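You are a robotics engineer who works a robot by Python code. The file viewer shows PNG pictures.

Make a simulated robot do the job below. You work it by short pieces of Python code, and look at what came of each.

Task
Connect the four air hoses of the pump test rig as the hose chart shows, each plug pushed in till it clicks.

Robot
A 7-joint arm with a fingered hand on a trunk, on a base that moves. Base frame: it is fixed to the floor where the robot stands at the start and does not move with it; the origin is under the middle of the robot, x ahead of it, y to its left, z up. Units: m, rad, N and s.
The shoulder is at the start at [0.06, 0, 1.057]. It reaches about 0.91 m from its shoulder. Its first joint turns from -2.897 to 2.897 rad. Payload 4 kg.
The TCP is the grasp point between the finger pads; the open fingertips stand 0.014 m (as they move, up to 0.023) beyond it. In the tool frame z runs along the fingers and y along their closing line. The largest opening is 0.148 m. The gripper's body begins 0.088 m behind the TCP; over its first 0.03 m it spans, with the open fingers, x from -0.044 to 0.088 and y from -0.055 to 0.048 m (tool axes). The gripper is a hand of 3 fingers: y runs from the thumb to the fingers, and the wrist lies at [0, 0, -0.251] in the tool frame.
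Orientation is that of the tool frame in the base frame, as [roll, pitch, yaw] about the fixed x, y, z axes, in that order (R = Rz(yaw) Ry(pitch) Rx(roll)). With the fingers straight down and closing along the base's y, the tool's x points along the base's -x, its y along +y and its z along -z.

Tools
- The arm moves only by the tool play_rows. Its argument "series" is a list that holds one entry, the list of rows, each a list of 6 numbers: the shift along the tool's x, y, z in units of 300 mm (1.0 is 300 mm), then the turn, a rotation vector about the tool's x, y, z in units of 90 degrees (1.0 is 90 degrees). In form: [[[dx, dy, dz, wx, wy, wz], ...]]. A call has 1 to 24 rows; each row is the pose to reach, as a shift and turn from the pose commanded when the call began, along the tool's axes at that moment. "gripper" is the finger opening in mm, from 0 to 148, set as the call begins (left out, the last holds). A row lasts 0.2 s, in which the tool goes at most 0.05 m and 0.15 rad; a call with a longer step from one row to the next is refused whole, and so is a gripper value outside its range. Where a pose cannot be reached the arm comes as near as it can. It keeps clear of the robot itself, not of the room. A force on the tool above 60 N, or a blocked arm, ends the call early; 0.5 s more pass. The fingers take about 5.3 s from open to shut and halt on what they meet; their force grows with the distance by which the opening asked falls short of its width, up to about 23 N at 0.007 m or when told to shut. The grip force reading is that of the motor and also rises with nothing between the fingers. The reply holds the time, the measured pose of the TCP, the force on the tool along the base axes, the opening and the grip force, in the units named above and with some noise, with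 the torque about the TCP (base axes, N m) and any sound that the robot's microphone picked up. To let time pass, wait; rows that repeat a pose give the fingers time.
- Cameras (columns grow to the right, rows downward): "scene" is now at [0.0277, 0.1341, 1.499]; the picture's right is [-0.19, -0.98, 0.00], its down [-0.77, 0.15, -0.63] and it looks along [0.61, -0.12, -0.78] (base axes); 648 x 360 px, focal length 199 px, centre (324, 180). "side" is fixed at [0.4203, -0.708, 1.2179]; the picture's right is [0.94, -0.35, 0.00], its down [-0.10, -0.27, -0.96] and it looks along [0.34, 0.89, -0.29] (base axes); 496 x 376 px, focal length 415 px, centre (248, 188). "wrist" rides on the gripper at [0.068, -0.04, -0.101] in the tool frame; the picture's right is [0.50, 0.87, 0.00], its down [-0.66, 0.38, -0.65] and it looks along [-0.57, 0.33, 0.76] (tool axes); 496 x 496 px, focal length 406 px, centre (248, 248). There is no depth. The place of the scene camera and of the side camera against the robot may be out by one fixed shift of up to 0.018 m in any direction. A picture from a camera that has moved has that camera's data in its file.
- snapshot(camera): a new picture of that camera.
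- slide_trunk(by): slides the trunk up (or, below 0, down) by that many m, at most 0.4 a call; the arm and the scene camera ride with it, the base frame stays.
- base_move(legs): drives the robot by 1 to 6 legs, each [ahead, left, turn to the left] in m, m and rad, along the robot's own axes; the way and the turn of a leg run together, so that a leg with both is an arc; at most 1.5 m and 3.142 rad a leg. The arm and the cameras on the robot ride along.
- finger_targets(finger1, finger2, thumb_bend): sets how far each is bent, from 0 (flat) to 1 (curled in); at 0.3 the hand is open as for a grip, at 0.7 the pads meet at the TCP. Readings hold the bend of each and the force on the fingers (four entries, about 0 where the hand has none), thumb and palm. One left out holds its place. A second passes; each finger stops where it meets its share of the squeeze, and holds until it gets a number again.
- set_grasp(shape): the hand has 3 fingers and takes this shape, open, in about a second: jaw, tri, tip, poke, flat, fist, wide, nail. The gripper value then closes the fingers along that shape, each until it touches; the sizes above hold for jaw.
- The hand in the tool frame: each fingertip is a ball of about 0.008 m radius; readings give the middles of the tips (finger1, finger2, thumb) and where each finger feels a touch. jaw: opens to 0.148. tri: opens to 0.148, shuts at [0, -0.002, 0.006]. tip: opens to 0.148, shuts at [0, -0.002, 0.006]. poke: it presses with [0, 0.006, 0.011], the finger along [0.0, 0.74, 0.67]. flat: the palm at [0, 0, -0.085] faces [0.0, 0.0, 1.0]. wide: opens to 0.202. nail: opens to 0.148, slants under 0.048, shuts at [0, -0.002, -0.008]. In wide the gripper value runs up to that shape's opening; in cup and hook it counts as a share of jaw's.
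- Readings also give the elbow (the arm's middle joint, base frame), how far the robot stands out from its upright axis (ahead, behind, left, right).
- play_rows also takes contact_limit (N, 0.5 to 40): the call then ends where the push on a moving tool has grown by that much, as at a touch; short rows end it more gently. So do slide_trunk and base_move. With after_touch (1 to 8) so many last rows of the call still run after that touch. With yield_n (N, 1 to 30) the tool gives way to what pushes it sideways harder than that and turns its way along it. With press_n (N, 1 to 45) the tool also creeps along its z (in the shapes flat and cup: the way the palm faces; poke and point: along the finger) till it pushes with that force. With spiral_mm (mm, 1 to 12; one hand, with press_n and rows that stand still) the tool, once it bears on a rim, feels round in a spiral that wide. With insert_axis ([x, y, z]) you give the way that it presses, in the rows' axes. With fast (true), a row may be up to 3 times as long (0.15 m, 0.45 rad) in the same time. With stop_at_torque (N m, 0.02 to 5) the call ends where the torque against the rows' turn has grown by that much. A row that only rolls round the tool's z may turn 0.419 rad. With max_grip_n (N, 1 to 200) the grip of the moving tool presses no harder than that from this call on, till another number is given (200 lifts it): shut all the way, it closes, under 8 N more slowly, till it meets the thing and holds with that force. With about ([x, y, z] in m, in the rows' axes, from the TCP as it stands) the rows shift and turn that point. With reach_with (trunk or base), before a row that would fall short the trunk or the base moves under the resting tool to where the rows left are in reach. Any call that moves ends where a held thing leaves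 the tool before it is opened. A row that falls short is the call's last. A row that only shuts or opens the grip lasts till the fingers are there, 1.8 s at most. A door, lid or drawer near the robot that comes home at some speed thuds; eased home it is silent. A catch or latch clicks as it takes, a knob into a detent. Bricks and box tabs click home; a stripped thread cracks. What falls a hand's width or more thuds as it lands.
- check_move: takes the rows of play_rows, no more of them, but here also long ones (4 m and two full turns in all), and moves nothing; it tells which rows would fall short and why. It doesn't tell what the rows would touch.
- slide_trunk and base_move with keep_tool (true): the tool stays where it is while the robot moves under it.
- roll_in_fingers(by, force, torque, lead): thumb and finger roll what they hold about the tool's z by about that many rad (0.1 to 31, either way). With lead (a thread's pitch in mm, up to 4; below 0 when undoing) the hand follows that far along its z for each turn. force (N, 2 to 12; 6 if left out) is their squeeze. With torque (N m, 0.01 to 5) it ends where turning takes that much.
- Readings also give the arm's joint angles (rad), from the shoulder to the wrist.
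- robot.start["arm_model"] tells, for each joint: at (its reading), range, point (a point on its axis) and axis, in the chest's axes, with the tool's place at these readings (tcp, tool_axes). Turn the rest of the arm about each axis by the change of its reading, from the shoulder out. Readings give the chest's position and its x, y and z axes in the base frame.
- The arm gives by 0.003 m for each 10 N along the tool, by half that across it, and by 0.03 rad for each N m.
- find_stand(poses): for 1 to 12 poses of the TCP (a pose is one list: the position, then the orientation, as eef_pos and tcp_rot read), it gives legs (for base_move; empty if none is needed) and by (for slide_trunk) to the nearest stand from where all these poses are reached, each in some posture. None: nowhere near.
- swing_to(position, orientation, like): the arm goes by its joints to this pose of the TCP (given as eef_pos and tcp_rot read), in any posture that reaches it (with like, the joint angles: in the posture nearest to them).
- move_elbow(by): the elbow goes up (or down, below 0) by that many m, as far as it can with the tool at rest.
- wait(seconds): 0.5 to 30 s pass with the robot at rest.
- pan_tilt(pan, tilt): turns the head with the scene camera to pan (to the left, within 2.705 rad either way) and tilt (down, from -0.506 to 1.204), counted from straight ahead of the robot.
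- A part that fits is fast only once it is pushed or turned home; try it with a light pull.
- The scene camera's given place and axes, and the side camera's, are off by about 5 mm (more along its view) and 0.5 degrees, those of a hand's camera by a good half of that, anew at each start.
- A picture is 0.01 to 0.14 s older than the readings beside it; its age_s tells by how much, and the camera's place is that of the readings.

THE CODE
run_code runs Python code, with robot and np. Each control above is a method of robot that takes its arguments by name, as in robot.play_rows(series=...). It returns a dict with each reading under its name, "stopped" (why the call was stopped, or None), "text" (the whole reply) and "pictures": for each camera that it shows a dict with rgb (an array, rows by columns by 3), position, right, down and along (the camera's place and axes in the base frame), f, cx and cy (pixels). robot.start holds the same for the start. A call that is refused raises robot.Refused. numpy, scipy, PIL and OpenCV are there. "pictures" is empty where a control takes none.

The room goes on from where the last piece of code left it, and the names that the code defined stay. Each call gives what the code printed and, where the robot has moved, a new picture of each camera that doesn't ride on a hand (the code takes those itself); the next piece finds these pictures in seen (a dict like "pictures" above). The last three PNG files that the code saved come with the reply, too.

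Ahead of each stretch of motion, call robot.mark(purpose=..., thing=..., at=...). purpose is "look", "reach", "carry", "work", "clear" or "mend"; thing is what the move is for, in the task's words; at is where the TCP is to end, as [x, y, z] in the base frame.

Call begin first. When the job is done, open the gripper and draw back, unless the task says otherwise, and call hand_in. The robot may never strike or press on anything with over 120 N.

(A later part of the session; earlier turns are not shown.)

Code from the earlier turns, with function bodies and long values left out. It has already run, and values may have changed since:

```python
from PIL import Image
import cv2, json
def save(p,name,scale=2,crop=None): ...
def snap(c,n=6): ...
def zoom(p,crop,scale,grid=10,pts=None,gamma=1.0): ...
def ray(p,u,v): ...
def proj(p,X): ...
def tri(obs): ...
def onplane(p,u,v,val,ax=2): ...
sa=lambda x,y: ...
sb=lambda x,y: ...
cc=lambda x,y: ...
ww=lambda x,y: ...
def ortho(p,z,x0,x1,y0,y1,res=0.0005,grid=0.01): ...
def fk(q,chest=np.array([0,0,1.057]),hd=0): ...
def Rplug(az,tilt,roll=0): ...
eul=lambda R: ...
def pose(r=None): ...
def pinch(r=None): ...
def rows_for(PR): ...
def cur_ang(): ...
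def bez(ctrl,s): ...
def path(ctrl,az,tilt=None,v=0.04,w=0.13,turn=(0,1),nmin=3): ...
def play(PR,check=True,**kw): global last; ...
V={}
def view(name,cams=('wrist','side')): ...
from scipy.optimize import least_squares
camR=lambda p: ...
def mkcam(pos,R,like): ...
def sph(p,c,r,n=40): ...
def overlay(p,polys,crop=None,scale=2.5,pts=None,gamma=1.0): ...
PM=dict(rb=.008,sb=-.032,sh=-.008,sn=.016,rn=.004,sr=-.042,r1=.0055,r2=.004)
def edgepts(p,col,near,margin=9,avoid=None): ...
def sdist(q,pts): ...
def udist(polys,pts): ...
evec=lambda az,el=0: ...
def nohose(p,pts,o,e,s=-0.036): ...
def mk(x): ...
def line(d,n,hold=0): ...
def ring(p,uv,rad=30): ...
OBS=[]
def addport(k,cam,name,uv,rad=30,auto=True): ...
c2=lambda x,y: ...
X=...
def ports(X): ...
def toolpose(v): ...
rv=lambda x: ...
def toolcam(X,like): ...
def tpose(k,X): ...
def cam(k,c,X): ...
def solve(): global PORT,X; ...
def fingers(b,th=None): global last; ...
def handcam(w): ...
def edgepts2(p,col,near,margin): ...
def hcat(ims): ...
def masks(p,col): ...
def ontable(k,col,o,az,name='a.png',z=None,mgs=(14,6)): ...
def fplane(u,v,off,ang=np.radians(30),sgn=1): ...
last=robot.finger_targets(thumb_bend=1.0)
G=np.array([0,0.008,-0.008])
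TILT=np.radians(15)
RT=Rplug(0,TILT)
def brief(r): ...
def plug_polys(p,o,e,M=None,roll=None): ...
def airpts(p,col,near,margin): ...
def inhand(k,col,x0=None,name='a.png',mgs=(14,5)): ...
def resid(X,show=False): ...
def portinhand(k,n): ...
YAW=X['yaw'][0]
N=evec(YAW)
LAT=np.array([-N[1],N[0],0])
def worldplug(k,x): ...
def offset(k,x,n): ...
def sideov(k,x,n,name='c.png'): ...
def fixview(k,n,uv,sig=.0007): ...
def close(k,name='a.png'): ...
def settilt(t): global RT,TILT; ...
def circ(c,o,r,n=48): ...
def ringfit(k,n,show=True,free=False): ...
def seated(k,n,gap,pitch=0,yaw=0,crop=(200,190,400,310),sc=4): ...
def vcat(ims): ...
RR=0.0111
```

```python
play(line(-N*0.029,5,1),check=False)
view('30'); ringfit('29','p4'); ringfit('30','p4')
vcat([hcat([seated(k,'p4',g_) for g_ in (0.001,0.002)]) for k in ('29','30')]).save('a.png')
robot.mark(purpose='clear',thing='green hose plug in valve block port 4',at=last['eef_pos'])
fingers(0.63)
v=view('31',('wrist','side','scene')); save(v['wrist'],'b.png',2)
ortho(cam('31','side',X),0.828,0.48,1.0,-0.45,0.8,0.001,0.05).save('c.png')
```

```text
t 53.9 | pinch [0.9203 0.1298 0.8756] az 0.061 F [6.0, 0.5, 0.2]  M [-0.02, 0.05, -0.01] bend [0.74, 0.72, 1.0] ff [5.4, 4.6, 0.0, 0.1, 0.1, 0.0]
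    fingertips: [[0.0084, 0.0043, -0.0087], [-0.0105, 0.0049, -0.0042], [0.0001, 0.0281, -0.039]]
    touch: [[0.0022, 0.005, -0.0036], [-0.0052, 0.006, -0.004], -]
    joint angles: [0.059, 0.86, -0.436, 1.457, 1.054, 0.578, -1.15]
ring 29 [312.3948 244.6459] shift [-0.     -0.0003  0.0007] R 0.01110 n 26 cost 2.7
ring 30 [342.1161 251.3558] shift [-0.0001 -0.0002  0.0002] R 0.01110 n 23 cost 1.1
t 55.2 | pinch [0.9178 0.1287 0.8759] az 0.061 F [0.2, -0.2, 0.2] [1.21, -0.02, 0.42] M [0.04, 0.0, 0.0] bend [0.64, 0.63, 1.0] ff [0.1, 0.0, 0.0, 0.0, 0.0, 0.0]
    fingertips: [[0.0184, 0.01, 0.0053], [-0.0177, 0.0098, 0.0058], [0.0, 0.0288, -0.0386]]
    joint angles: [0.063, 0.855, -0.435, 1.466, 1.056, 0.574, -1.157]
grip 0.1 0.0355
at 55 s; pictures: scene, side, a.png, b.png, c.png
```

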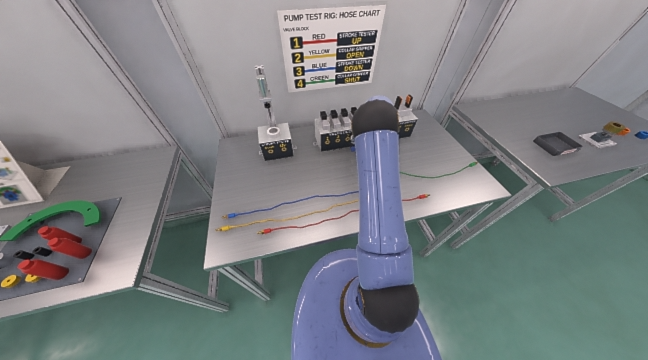

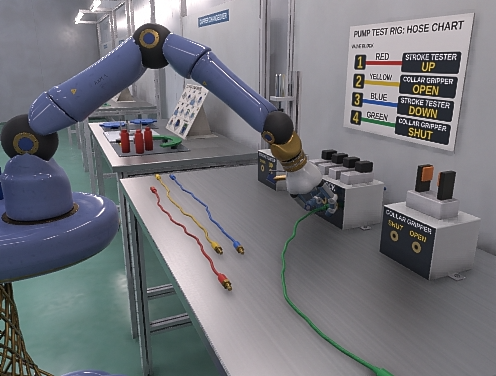

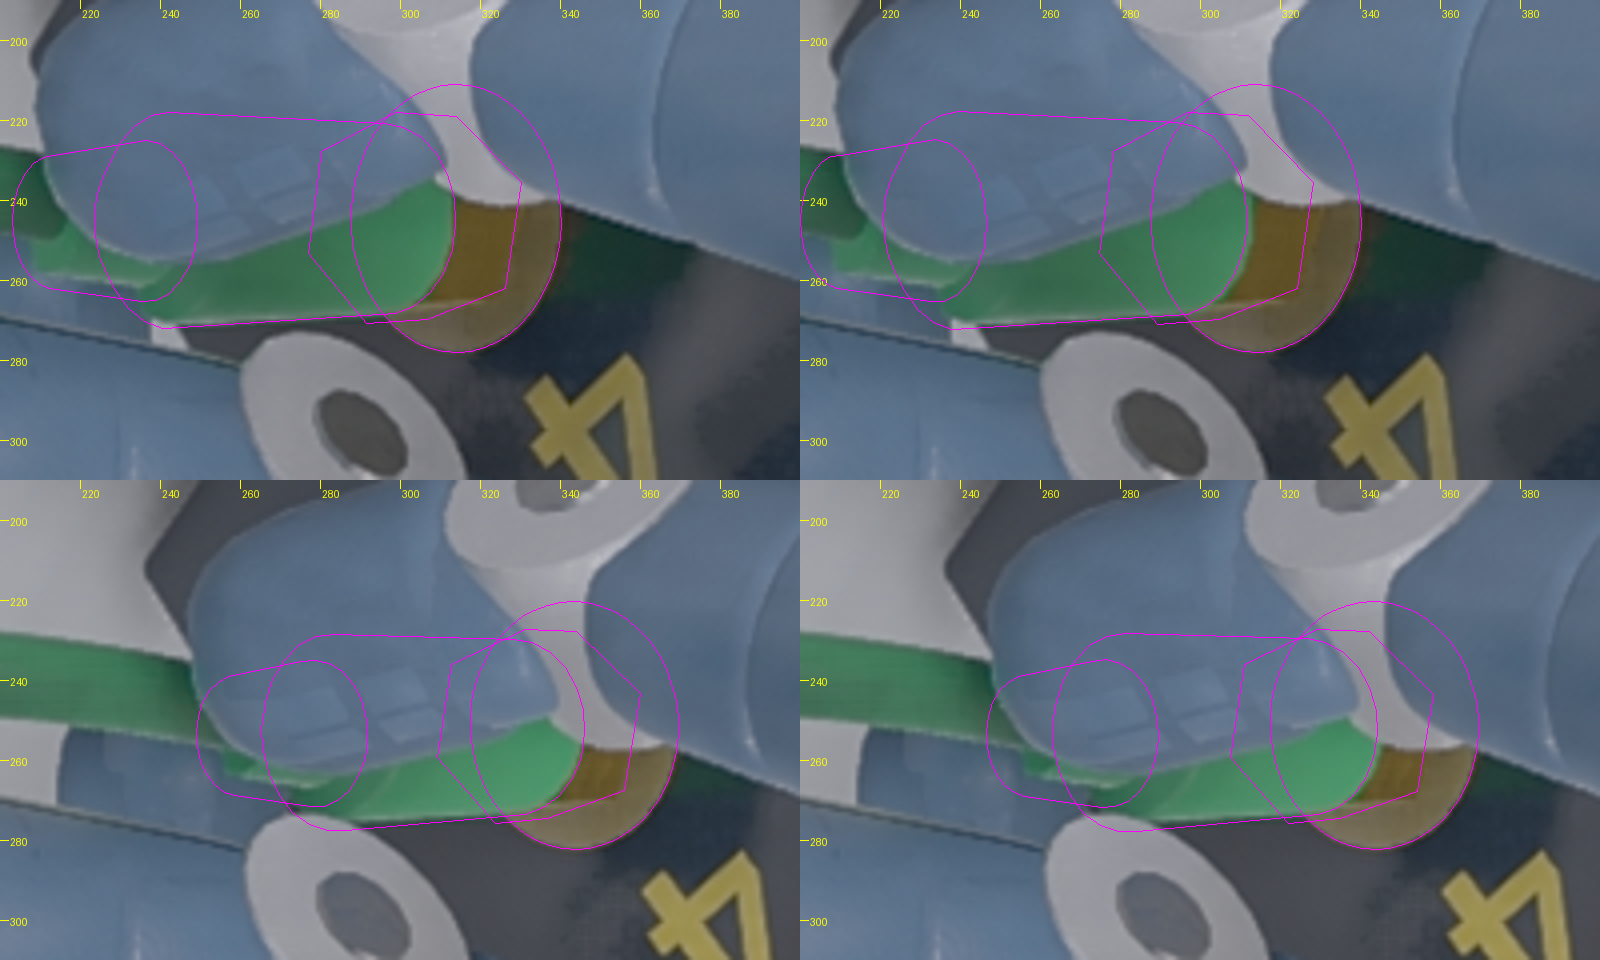

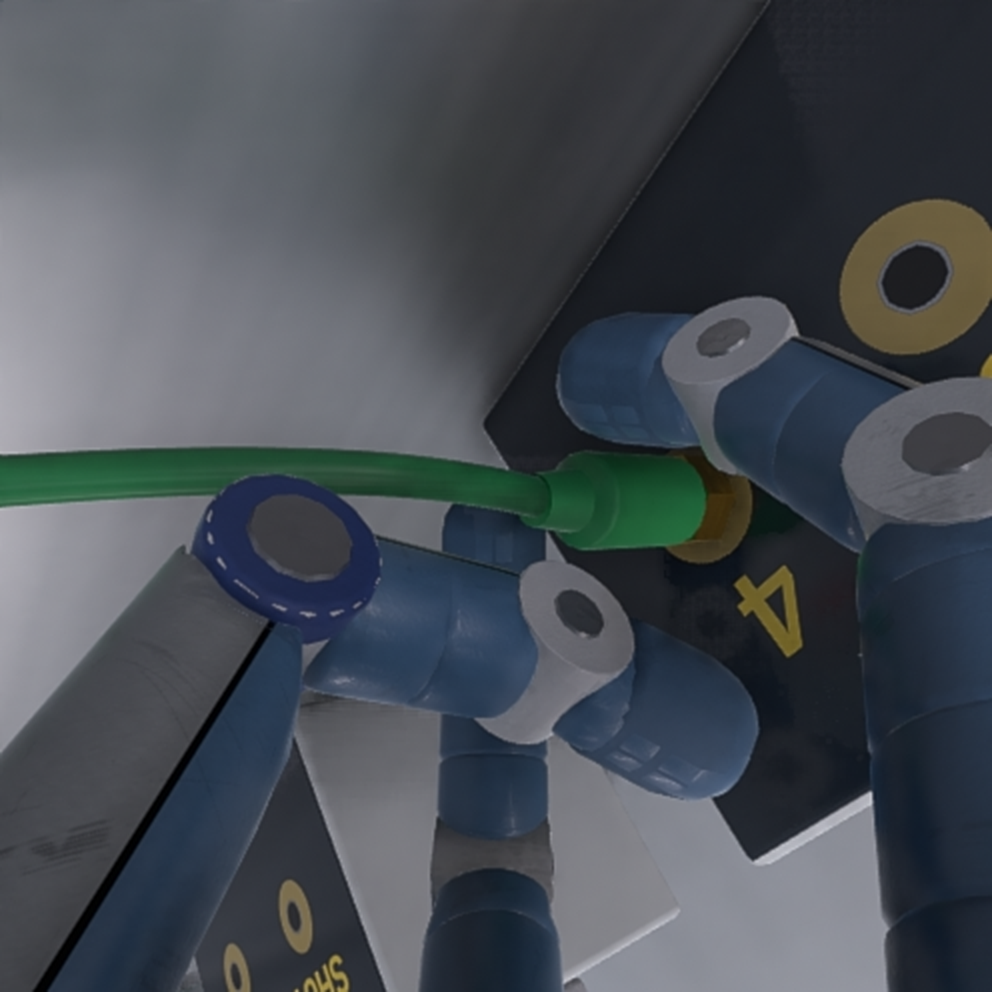

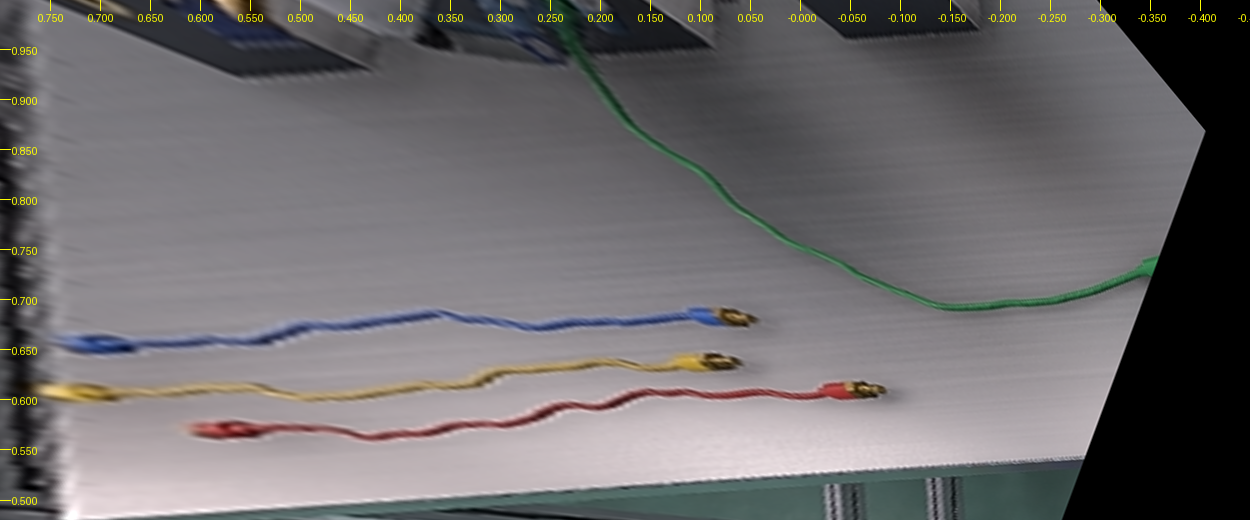

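```python
OBS=[o for o in OBS if not(o[0] in('18','19','20') and o[2]=='p4')]
for k in ['18','19','21','31']: OBS.append((k,'wrist','p4',ringfit(k,'p4')))
OBS.append(('31','wrist','p3',ringfit('31','p3'))); addport('31','wrist','shut',(147.5,458),22)
solve(); YAW=X['yaw'][0]; N=evec(YAW); LAT=np.array([-N[1],N[0],0]); print(PORT)
ZT=0.8279; PT=18; BACK=0.0205
tcp_at=lambda g,az:[float(x) for x in g-Rplug(az,TILT)@G]
def rise():
    p,R=pose(); play([(p+np.array([0,0,z])-N*b,R) for z,b in ((0.012,0.002),(0.032,0.008),(0.048,0.016))],check=False)
rise()
settilt(PT)
o=np.array([0.683,0.063,ZT]); az=-1.60; g=o-BACK*evec(az)
robot.mark(purpose='reach',thing='right plug of the blue hose',at=tcp_at(g,az))
play(path([g+[0.02,0,0.12],g+[0,0,0.034]],az),gripper=40); print(last['shape'])
v=view('32'); save(v['wrist'],'a.png',2)
```

```text
ring 18 [397.7168 280.0117] shift [-0.0002 -0.0003  0.0001] R 0.01110 n 53 cost 4.3
ring 19 [356.7509 276.475 ] shift [ 0.0001 -0.0003  0.0004] R 0.01110 n 60 cost 17.8
ring 21 [330.4282 263.8481] shift [-0.0003 -0.0007 -0.0001] R 0.01110 n 37 cost 3.0
ring 31 [348.5248 251.107 ] shift [-0.0002 -0.0008 -0.0007] R 0.01110 n 29 cost 3.8
ring 31 [457.1976 139.0622] shift [-0.0001 -0.0009 -0.0008] R 0.01110 n 63 cost 10.3
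31 wrist shut [147.8292 458.3147] [0.3 0.3]
0 scene redRk [ 0.9179 -0.3608]
0 side gb [0.3658 1.2734]
hand 1 0 [ 0.5064 -0.8071]
cost 40.290311737189725
wrist [ 0.0006 -0.0001  0.0056 -0.0008 -0.0002 -0.0035] +- [0.0002 0.0007 0.0008 0.0015 0.0014 0.0015]
side [-0.0112 -0.0007 -0.0056  0.0009  0.0008 -0.0042] +- [0.0026 0.0015 0.0019 0.0015 0.0024 0.0015]
scene [-0.0011  0.0016 -0.0084 -0.0063  0.0028 -0.0064] +- [0.0033 0.0037 0.0017 0.0038 0.0029 0.0014]
yaw [0.065] +- [0.0032]
zp [0.8749] +- [0.0007]
zt [0.8284] +- [0.0006]
vb [0.9535 0.2057] +- [0.0006 0.0006]
st [0.9342 0.5163] +- [0.001  0.0008]
cg [ 0.9737 -0.1029] +- [0.0007 0.001 ]
sp [0.05   0.0602] +- [0.0002 0.0003]
gp [0.8019 0.3672 1.4461] +- [0.0008 0.0006 0.0048]
pm [ 0.0076 -0.0295  0.0167] +- [0.0001 0.0004 0.0003]
fs [0.0005] +- [0.001]
{'p1': array([0.9487, 0.2805, 0.8749]), 'p2': array([0.9519, 0.2306, 0.8749]), 'p3': array([0.9552, 0.1808, 0.8749]), 'p4': array([0.9584, 0.1309, 0.8749]), 'down': array([0.9322, 0.5464, 0.8749]), 'up': array([0.9361, 0.4863, 0.8749]), 'shut': array([ 0.9717, -0.0729,  0.8749]), 'open': array([ 0.9756, -0.133 ,  0.8749])}
t 56.3 | pinch [0.9008 0.1265 0.9241] az 0.061 F [-0.5, -0.8, 0.5]  M [0.02, -0.01, 0.01] bend [0.63, 0.63, 1.0] ff [0.0, 0.0, 0.0, 0.0, 0.0, 0.0]
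    fingertips: [[0.0183, 0.0115, 0.0054], [-0.0173, 0.0103, 0.0062], [0.0002, 0.0277, -0.0379]]
    joint angles: [0.033, 0.74, -0.482, 1.524, 0.983, 0.628, -1.107]
check: every row is in reach
fingertips at the last pose, as now bent (base frame): [[0.702, 0.077, 0.852], [0.666, 0.079, 0.85], [0.684, 0.075, 0.898]]
t 59.9 | pinch [0.685  0.0845 0.8629] az -1.602 F [0.4, 0.6, -0.3]  M [0.0, 0.01, -0.02] bend [0.63, 0.63, 0.52] ff [0.0, 0.0, 0.0, 0.0, 0.1, 0.0]
    fingertips: [[0.0241, 0.0141, -0.0093], [-0.0233, 0.0143, -0.0076], [-0.0001, -0.0276, -0.0077]]
    joint angles: [-0.557, 0.983, -1.208, 1.951, 0.901, 0.792, 0.567]
nail
at 60 s; pictures: scene, side, a.png
```

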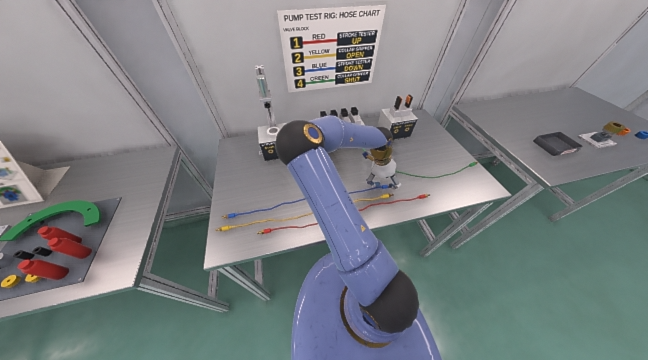

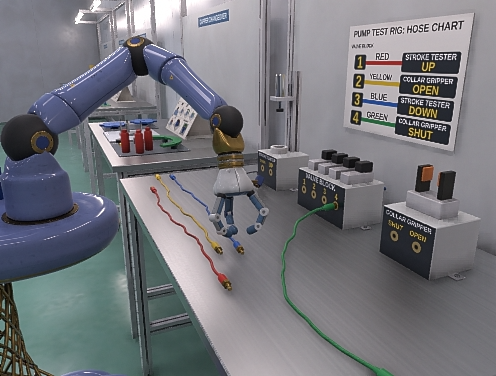

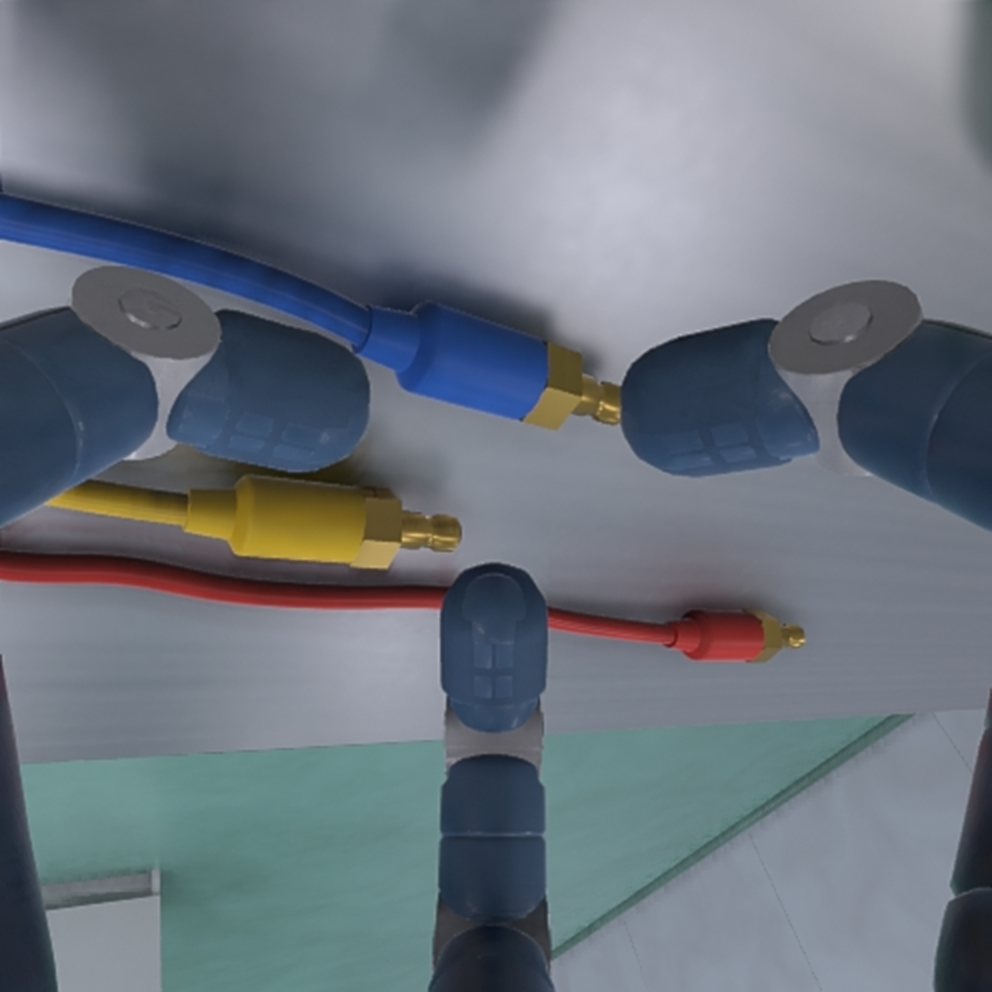

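```python
o,az=ontable('32','blue',o,az,'a.png',z=ZT)
YR=ontable('32','yellow',[0.638,0.078],-1.56,'b.png',z=ZT); RRp=ontable('32','red',[0.610,-0.062],-1.56,'b.png',z=ZT)
def thumb():
    global last
    last=robot.finger_targets(thumb_bend=1.0)
def descend(k,o,az,back=None):
    "from the hover pose of view k down to a light touch of the nails on the table"
    g=o-(back or BACK)*evec(az); p,R=tpose(k,X); corr=pinch()-(p+R@G); g=g+corr
    PR=path([g+[0,0,0.02],g+[0,0,0.0075]],az,v=0.03); play(PR,check=False)
    play(line([0,0,-0.012],6),check=False,contact_limit=2.0)
thumb(); descend('32',o,az)
v=view('33'); o2,az2=ontable('33','blue',o,az,'b.png',z=ZT); p,R=tpose('33',X); print('shoulder in level frame',RT@(R.T@(o2-p)-G))
```

```text
on table [0.6831 0.0664 0.8279] az -1.607 roll -0.01 cost 31.5 n 192
on table [0.6389 0.0819 0.8279] az -1.501 roll 0.04 cost 65.8 n 296
on table [ 0.6109 -0.0639  0.8279] az -1.507 roll 0.46 cost 49.9 n 138
t 62.4 | pinch [0.6828 0.0886 0.8337] az -1.612 F [0.0, -1.3, -0.2]  M [0.03, 0.0, 0.03] bend [0.63, 0.63, 1.0] ff [0.0, 0.0, 0.0, 0.0, 0.0, 0.0]
    fingertips: [[0.0241, 0.0141, -0.0093], [-0.0233, 0.0143, -0.0076], [0.0008, 0.0285, -0.038]]
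    joint angles: [-0.539, 1.03, -1.155, 1.963, 0.967, 0.747, 0.548]
t 64.0 | pinch [0.6832 0.0872 0.8277] az -1.608 F [0.5, -0.6, 0.8]  M [-0.01, 0.05, 0.02] bend [0.63, 0.63, 1.0] ff [0.0, 1.4, 0.1, 0.0, 0.1, 0.0]
    fingertips: [[0.0241, 0.0141, -0.0093], [-0.0233, 0.0143, -0.0076], [0.0008, 0.0285, -0.038]]
    touch: [-, [-0.0233, 0.0085, 0.0002], -]
    joint angles: [-0.531, 1.038, -1.138, 1.962, 0.977, 0.735, 0.545]
    stopped in row 6: the force on the tool changed by as much as was asked; the commanded pose now lies on the row's line, as far along as the tool got
on table [0.6819 0.0655 0.8279] az -1.620 roll -0.04 cost 53.0 n 173
shoulder in level frame [ 0.0223 -0.0003 -0.0001]
at 64 s; pictures: scene, side, a.png, b.png
```

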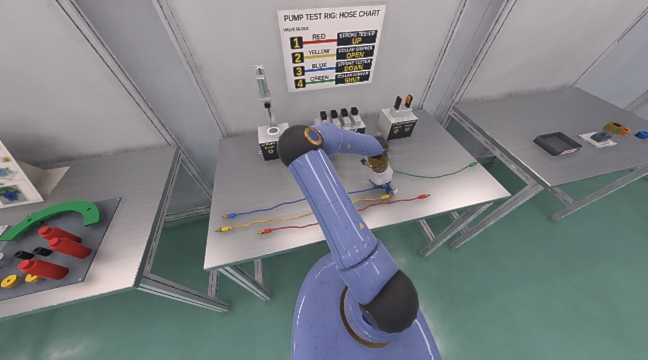

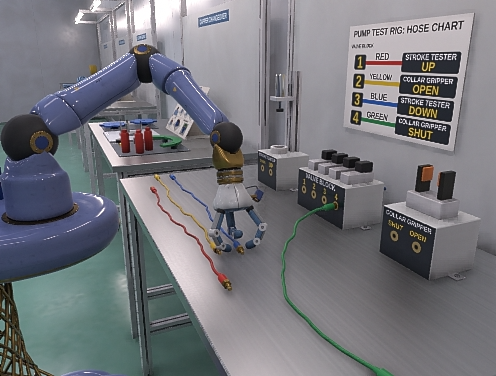

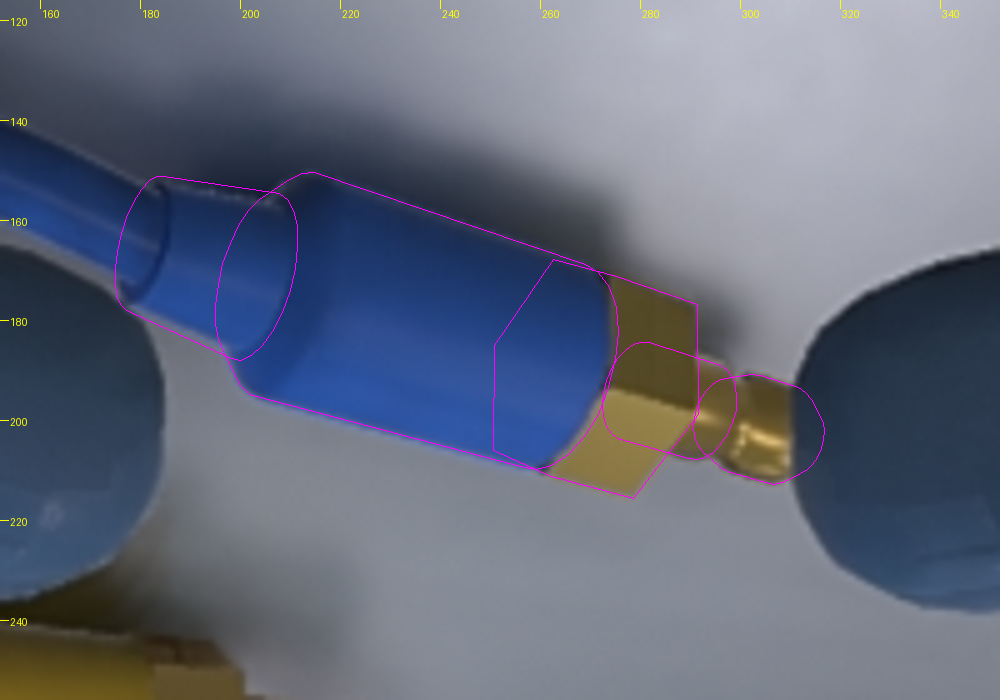

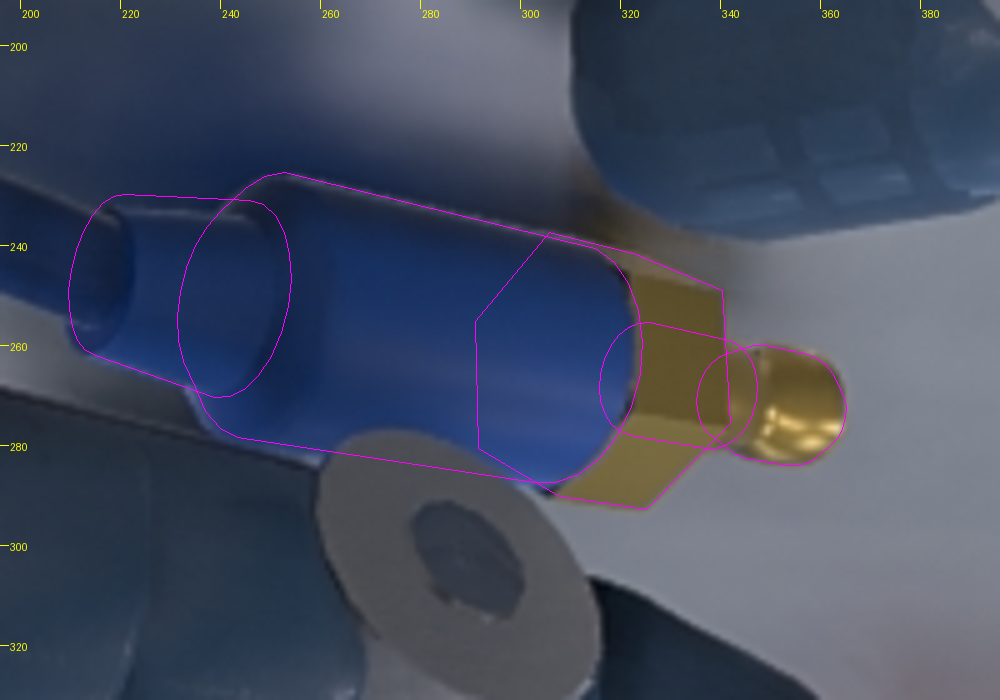

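```python
play(line(np.array([0,0,0.0010])+0.0007*evec(az),1),check=False)
fingers(1.0)
close('34')
```

```text
t 64.6 | pinch [0.6831 0.0868 0.8283] az -1.608 F [-0.6, -0.1, -0.3]  M [0.01, 0.0, 0.01] bend [0.63, 0.63, 1.0] ff [0.1, 0.1, 0.0, 0.0, 0.0, 0.1]
    fingertips: [[0.0241, 0.0141, -0.0093], [-0.0233, 0.0143, -0.0076], [0.0008, 0.0285, -0.038]]
    joint angles: [-0.529, 1.037, -1.14, 1.96, 0.976, 0.737, 0.546]
t 65.9 | pinch [0.6847 0.0862 0.8286] az -1.608 F [-0.2, -0.9, 1.5] [-0.95, -0.47, 3.48] M [0.03, 0.03, 0.02] bend [0.73, 0.72, 1.0] ff [5.9, 5.7, 0.0, 0.0, 0.0, 0.0]
    fingertips: [[0.0141, 0.0051, -0.0111], [-0.0137, 0.0066, -0.0093], [-0.0003, 0.0279, -0.0414]]
    touch: [[0.0073, 0.0047, -0.0055], [-0.008, 0.007, -0.0073], -]
    joint angles: [-0.531, 1.035, -1.141, 1.96, 0.974, 0.738, 0.546]
grip 5.9 0.0249
at 66 s; pictures: scene, side, a.png
```

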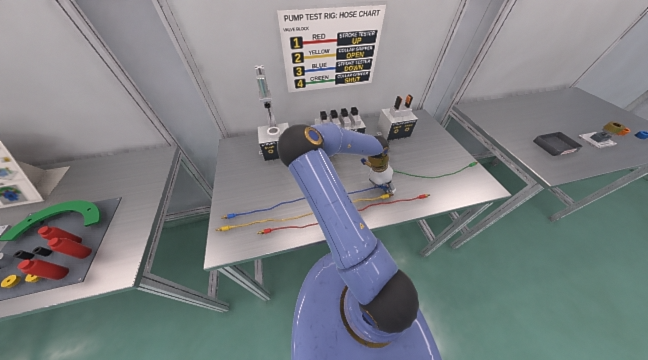

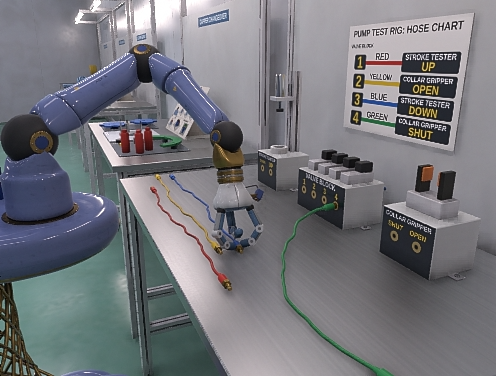

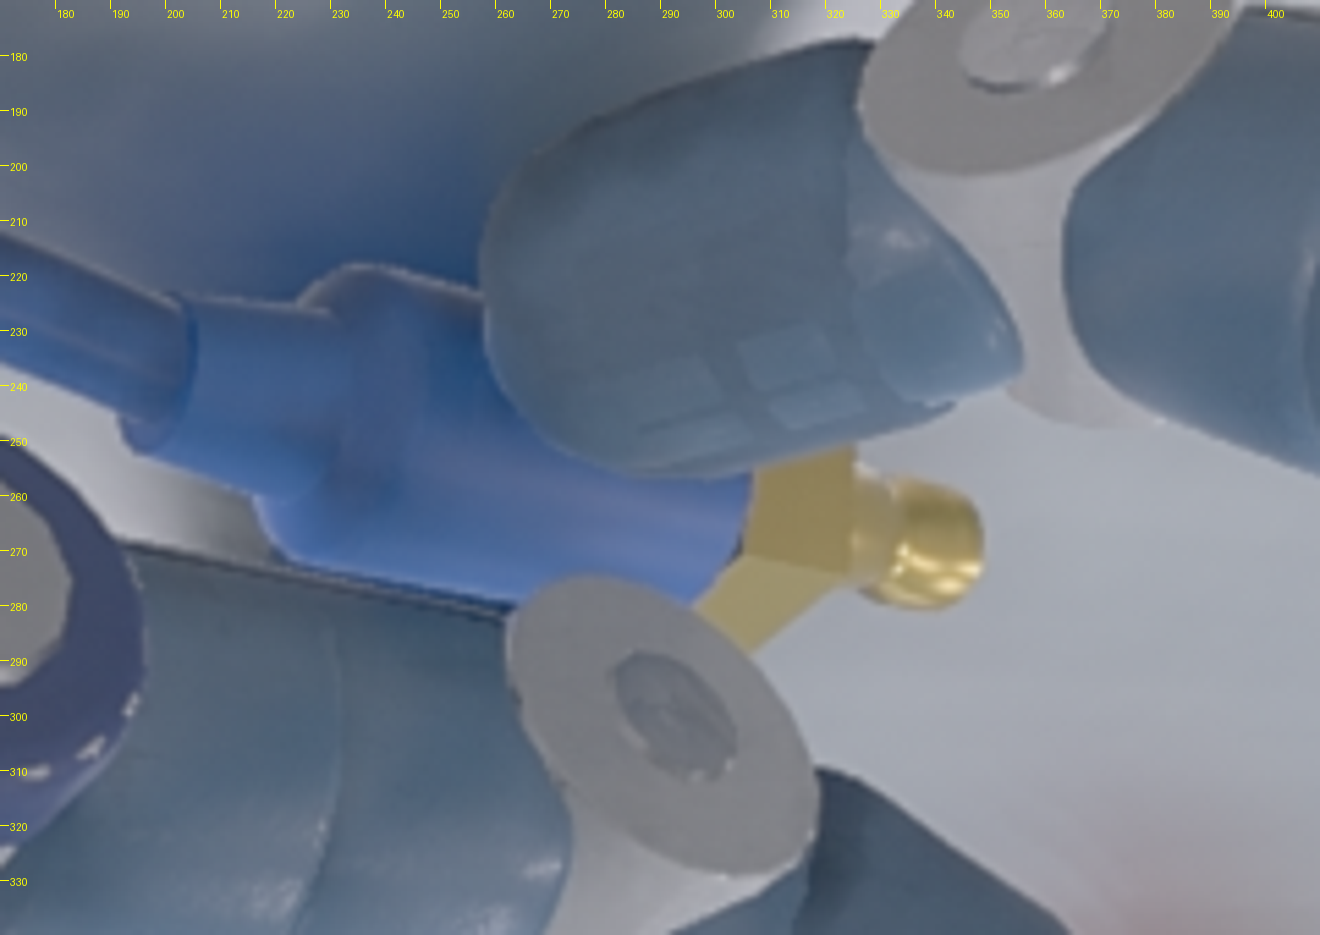

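```python
def carry(n,thing,mid=None,tip=0.034,h=0.08,**kw):
    tgt=PORT[n]-N*(tip+0.016)+[0,0,0.001]
    robot.mark(purpose='carry',thing=thing,at=tcp_at(tgt,YAW))
    PR=path([pinch()+[0,0,h]]+(mid or [])+[tgt-N*0.07+[0,0,0.012],tgt],YAW,v=0.035,w=0.12,turn=(0.06,0.95),**kw)
    play(PR+[PR[-1]][:24-len(PR)])
carry('p3','blue hose plug to valve block port 3')
v=view('35'); x=inhand('35','blue'); ringfit('35','p3'); d=offset('35',x,'p3'); sideov('35',x,'p3')
```

```text
check: every row is in reach
fingertips at the last pose, as now bent (base frame): [[0.899, 0.191, 0.878], [0.904, 0.163, 0.876], [0.913, 0.178, 0.913]]
t 69.9 | pinch [0.9048 0.1773 0.8738] az 0.065 F [-0.1, 0.1, -1.0]  M [-0.01, -0.01, -0.01] bend [0.73, 0.72, 1.0] ff [5.6, 5.4, 0.0, 0.0, 0.0, 0.0]
    fingertips: [[0.0129, 0.0048, -0.0108], [-0.0137, 0.0035, -0.0098], [-0.0001, 0.0282, -0.0398]]
    touch: [[0.007, 0.0046, -0.0071], [-0.0079, 0.005, -0.0069], -]
    joint angles: [-0.131, 0.915, -0.614, 1.354, 0.819, 0.808, -0.794]
in hand: shoulder [0.0156 0.0028 0.0026] yaw,pitch,roll [0.1596 0.3368 3.5232] tips mid [-0.0044 -0.0004  0.001 ] tip [0.0315 0.0054 0.0083] cost 197.0 n 212
ring 35 [382.6663 277.9907] shift [ 0.0001 -0.0003  0.0004] R 0.01110 n 57 cost 5.3
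port - tip (ahead,left,up) [ 0.0194 -0.0052 -0.0078] plug yaw,pitch [0.148 0.332]
at 70 s; pictures: scene, side, a.png, c.png
```

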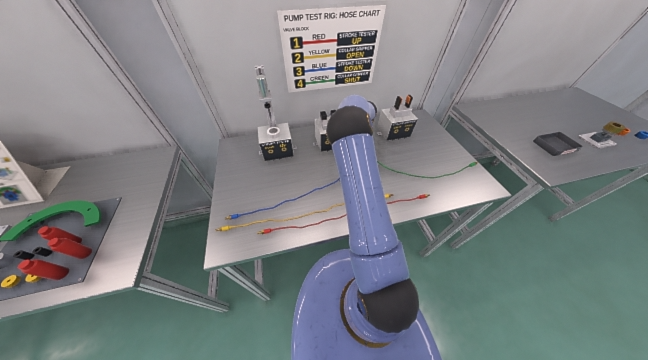

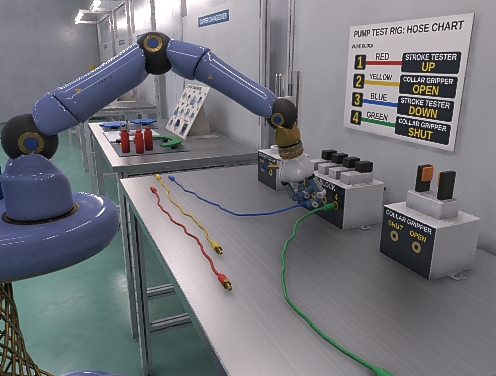

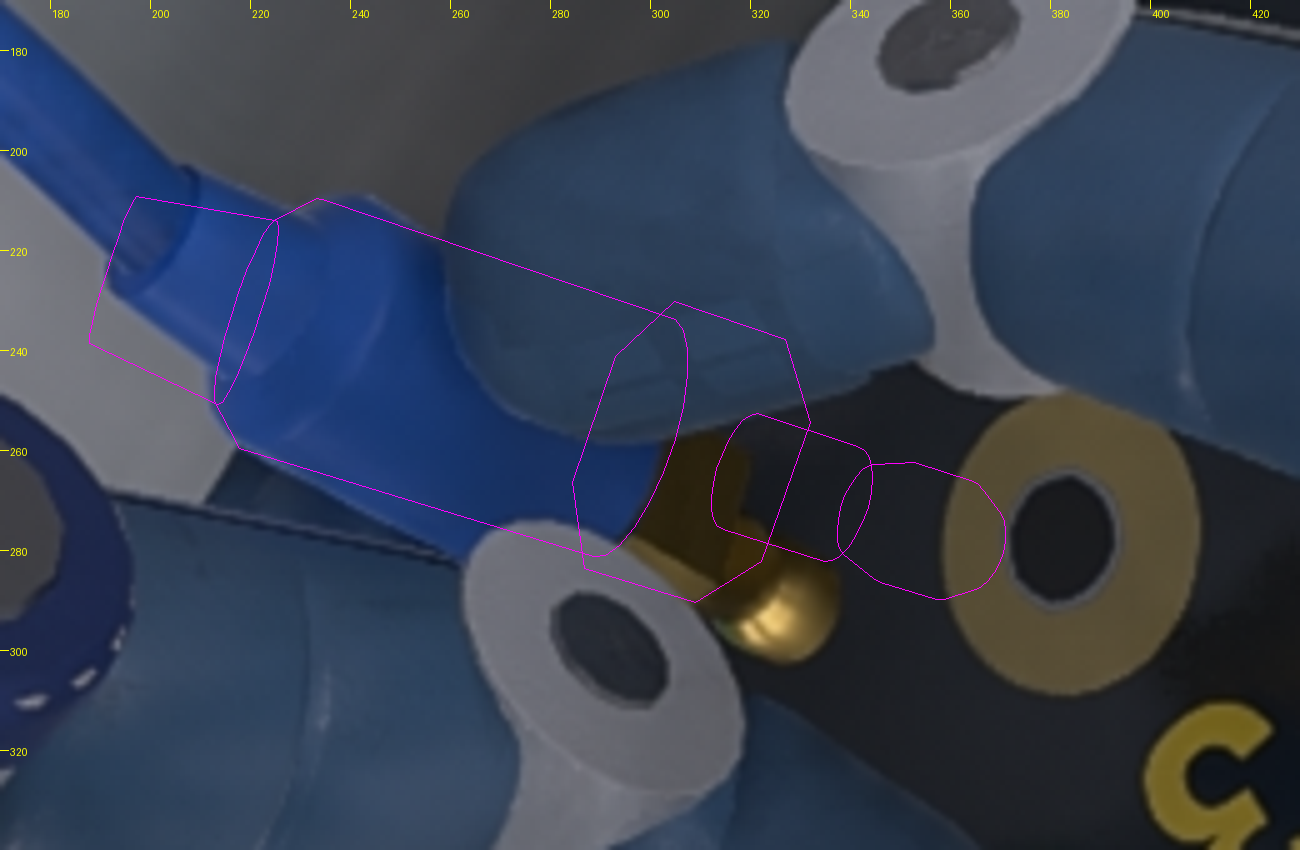

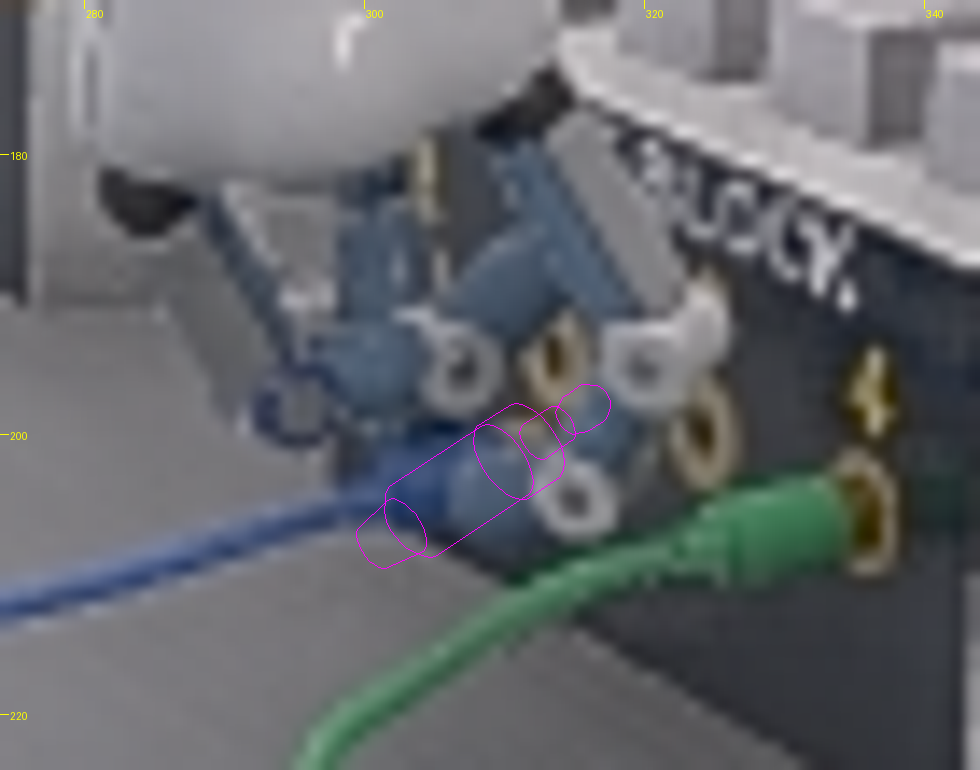

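```python
def inhand(k,col,n=None,x0=None,name='a.png'):
    v=V[k]; c=handcam(v['wrist']); tips=(np.array(v['r']['fingertips'])[:2]-G)@RT.T; mid=tips.mean(0); cm=dict(c)
    if n:
        ringfit(k,n); a=np.array(c['rgb']); cv2.fillConvexPoly(a,np.round(circ(cam(k,'wrist',X),PORT[n],RR+.0012)-.5).astype(np.int32),(32,32,34)); a[300:,375:]=(32,32,34); cm['rgb']=a
    x=np.array(x0 if x0 is not None else [0.017,0,-0.001,0,0.05,0.03]); 
    for mg in ((30,12,5) if x0 is None else (8,5)):
        o,e=x[:3],evec(x[3],x[4]); pts=nohose(c,airpts(cm,col,plug_polys(c,o,e),mg),o,e,-.039 if mg<20 else -0.03)
        def f(x):
            o,e=x[:3],evec(x[3],x[4]); q=o+e*(mid[0]-o[0])/e[0]
            return np.r_[(udist(plug_polys(c,o,e,PM,x[5]),pts)+.5),[(q[1]-mid[1])/.0008]*40,[x[3]/.3]*10]
        s=min([least_squares(f,np.r_[x[:5],ph],loss='soft_l1' if mg>8 else 'cauchy',f_scale=.8 if mg<20 else 4,x_scale=[.001]*3+[.02,.02,.2],max_nfev=40) for ph in (0,.35,.7)],key=lambda s:s.cost); x=s.x
    o,e=x[:3],evec(x[3],x[4]); x[5]=(x[5]+np.pi/6)%(np.pi/3)-np.pi/6
    print('in hand: shoulder',o,'yaw,pitch,roll',x[3:],'tips mid',mid,'tip',o+PM['sn']*e,'cost %.1f n %d'%(s.cost,len(pts)))
    overlay(c,plug_polys(c,o,e,PM,x[5]),(170,170,430,340),5,gamma=.7).save(name); return x
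x=inhand('35','blue','p3'); d=offset('35',x,'p3'); sideov('35',x,'p3'); save(V['35']['wrist'],'b.png',2)
```

```text
ring 35 [382.6663 277.9907] shift [ 0.0001 -0.0003  0.0004] R 0.01110 n 57 cost 5.3
in hand: shoulder [ 0.0154 -0.0051  0.001 ] yaw,pitch,roll [-0.2374  0.134   0.0275] tips mid [-0.0044 -0.0004  0.001 ] tip [ 0.0317 -0.0091  0.0033] cost 90.4 n 200
port - tip (ahead,left,up) [ 0.0192  0.0092 -0.0028] plug yaw,pitch [-0.234  0.133]
at 70 s; pictures: a.png, c.png, b.png
```

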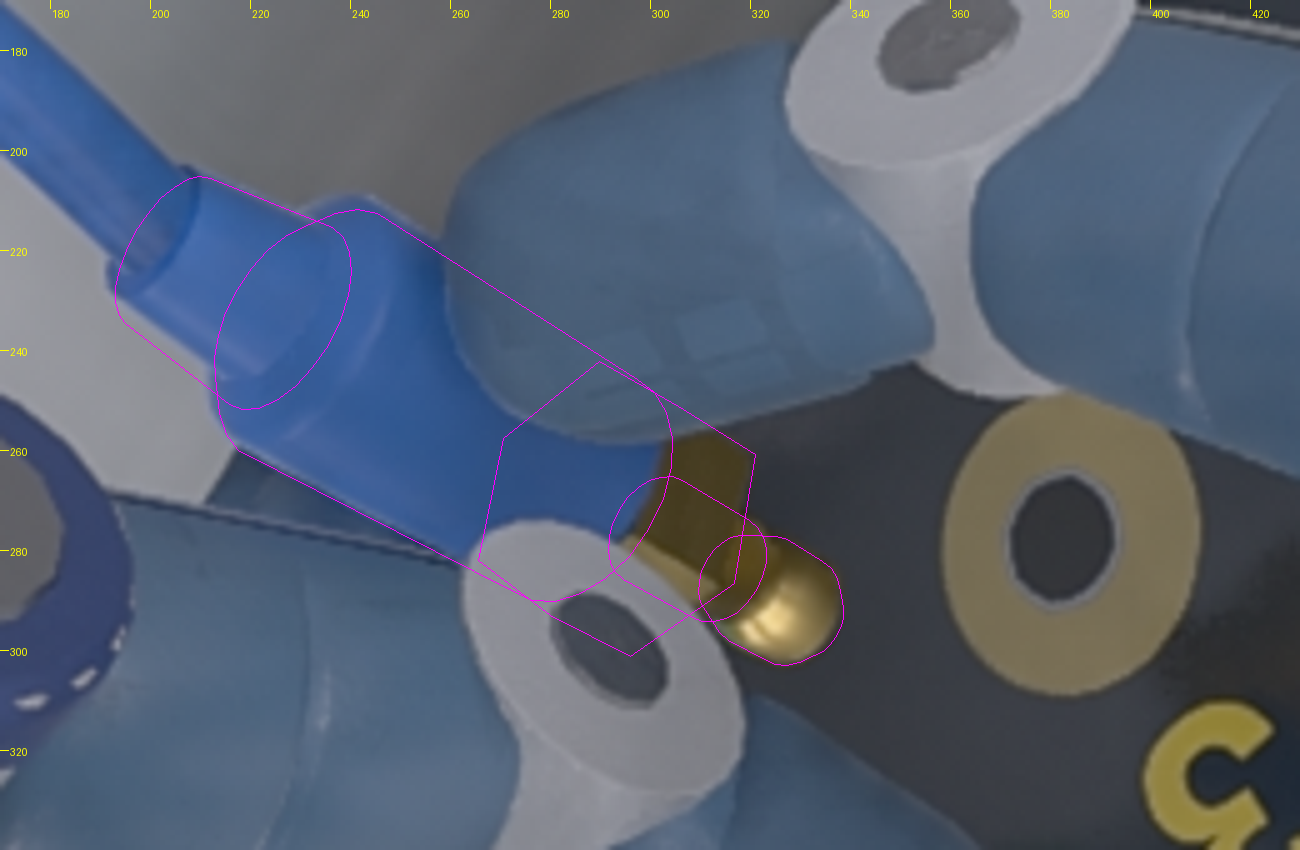

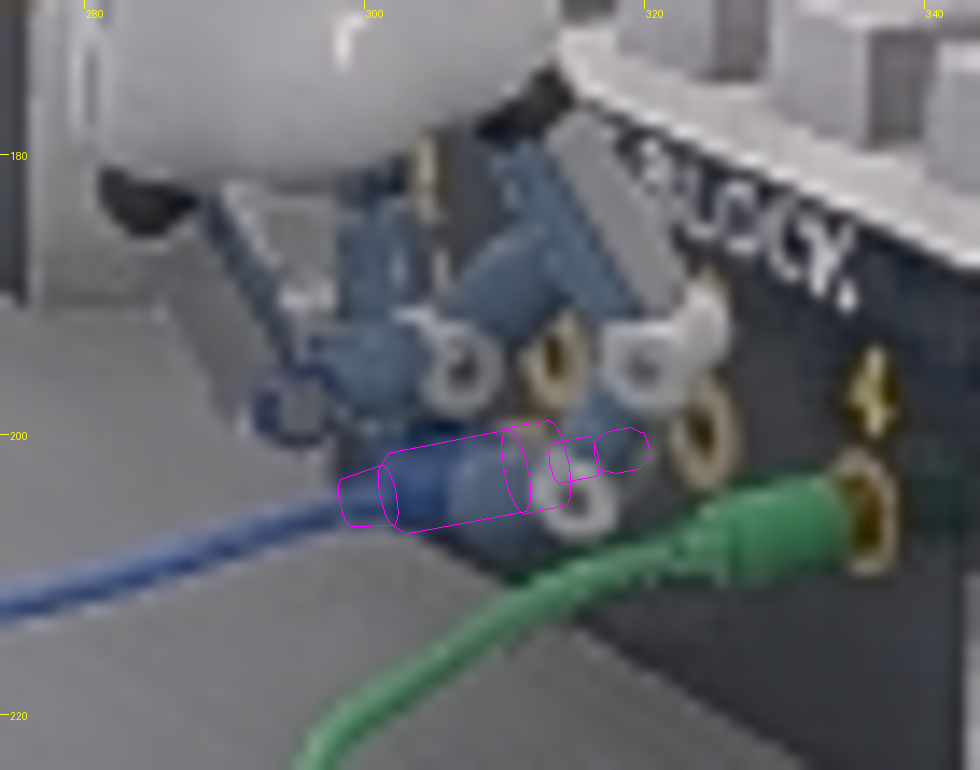

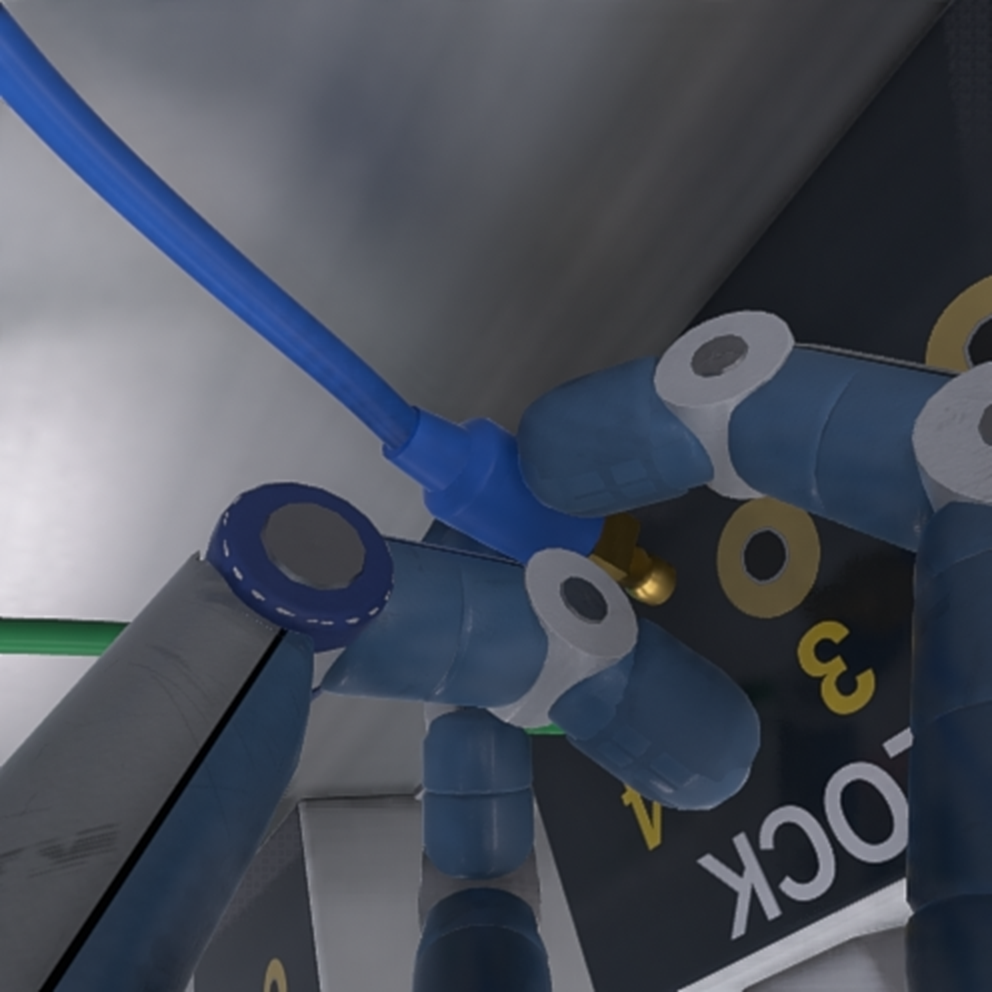

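```python
def enter(d,depth=0.004,lim=3.0):
    p,R=pose(); a0=d@N; dl=d-N*a0
    ss=np.linspace(0,a0+depth,int(np.ceil((a0+depth)/0.0035))+1)[1:]
    play([(p+dl*min(1,s/max(0.002,a0-0.007))+N*s,R) for s in ss]+[(p+dl+N*ss[-1],R)],check=False,contact_limit=lim)
robot.mark(purpose='work',thing='blue hose plug into valve block port 3',at=tcp_at(PORT['p3']-N*0.021,YAW))
enter(d)
close('36'); ringfit('36','p3'); d=offset('36',x,'p3'); sideov('36',x,'p3')
```

```text
t 71.7 | pinch [0.9285 0.1883 0.8726] az 0.062 F [-0.6, 0.0, 0.1]  M [0.0, -0.01, -0.04] bend [0.73, 0.72, 1.0] ff [5.5, 5.6, 0.1, 0.0, 0.0, 0.0]
    fingertips: [[0.0129, 0.0048, -0.0108], [-0.0137, 0.0035, -0.0098], [-0.0001, 0.0282, -0.0398]]
    touch: [[0.0069, 0.0048, -0.0066], [-0.0074, 0.0052, -0.0069], -]
    joint angles: [-0.131, 0.976, -0.618, 1.237, 0.805, 0.85, -0.719]
ring 36 [320.6409 290.8155] shift [-0.0001 -0.0001 -0.0002] R 0.01110 n 19 cost 1.6
port - tip (ahead,left,up) [-0.0049 -0.0001 -0.0009] plug yaw,pitch [-0.236  0.134]
at 72 s; pictures: scene, side, a.png, c.png
```

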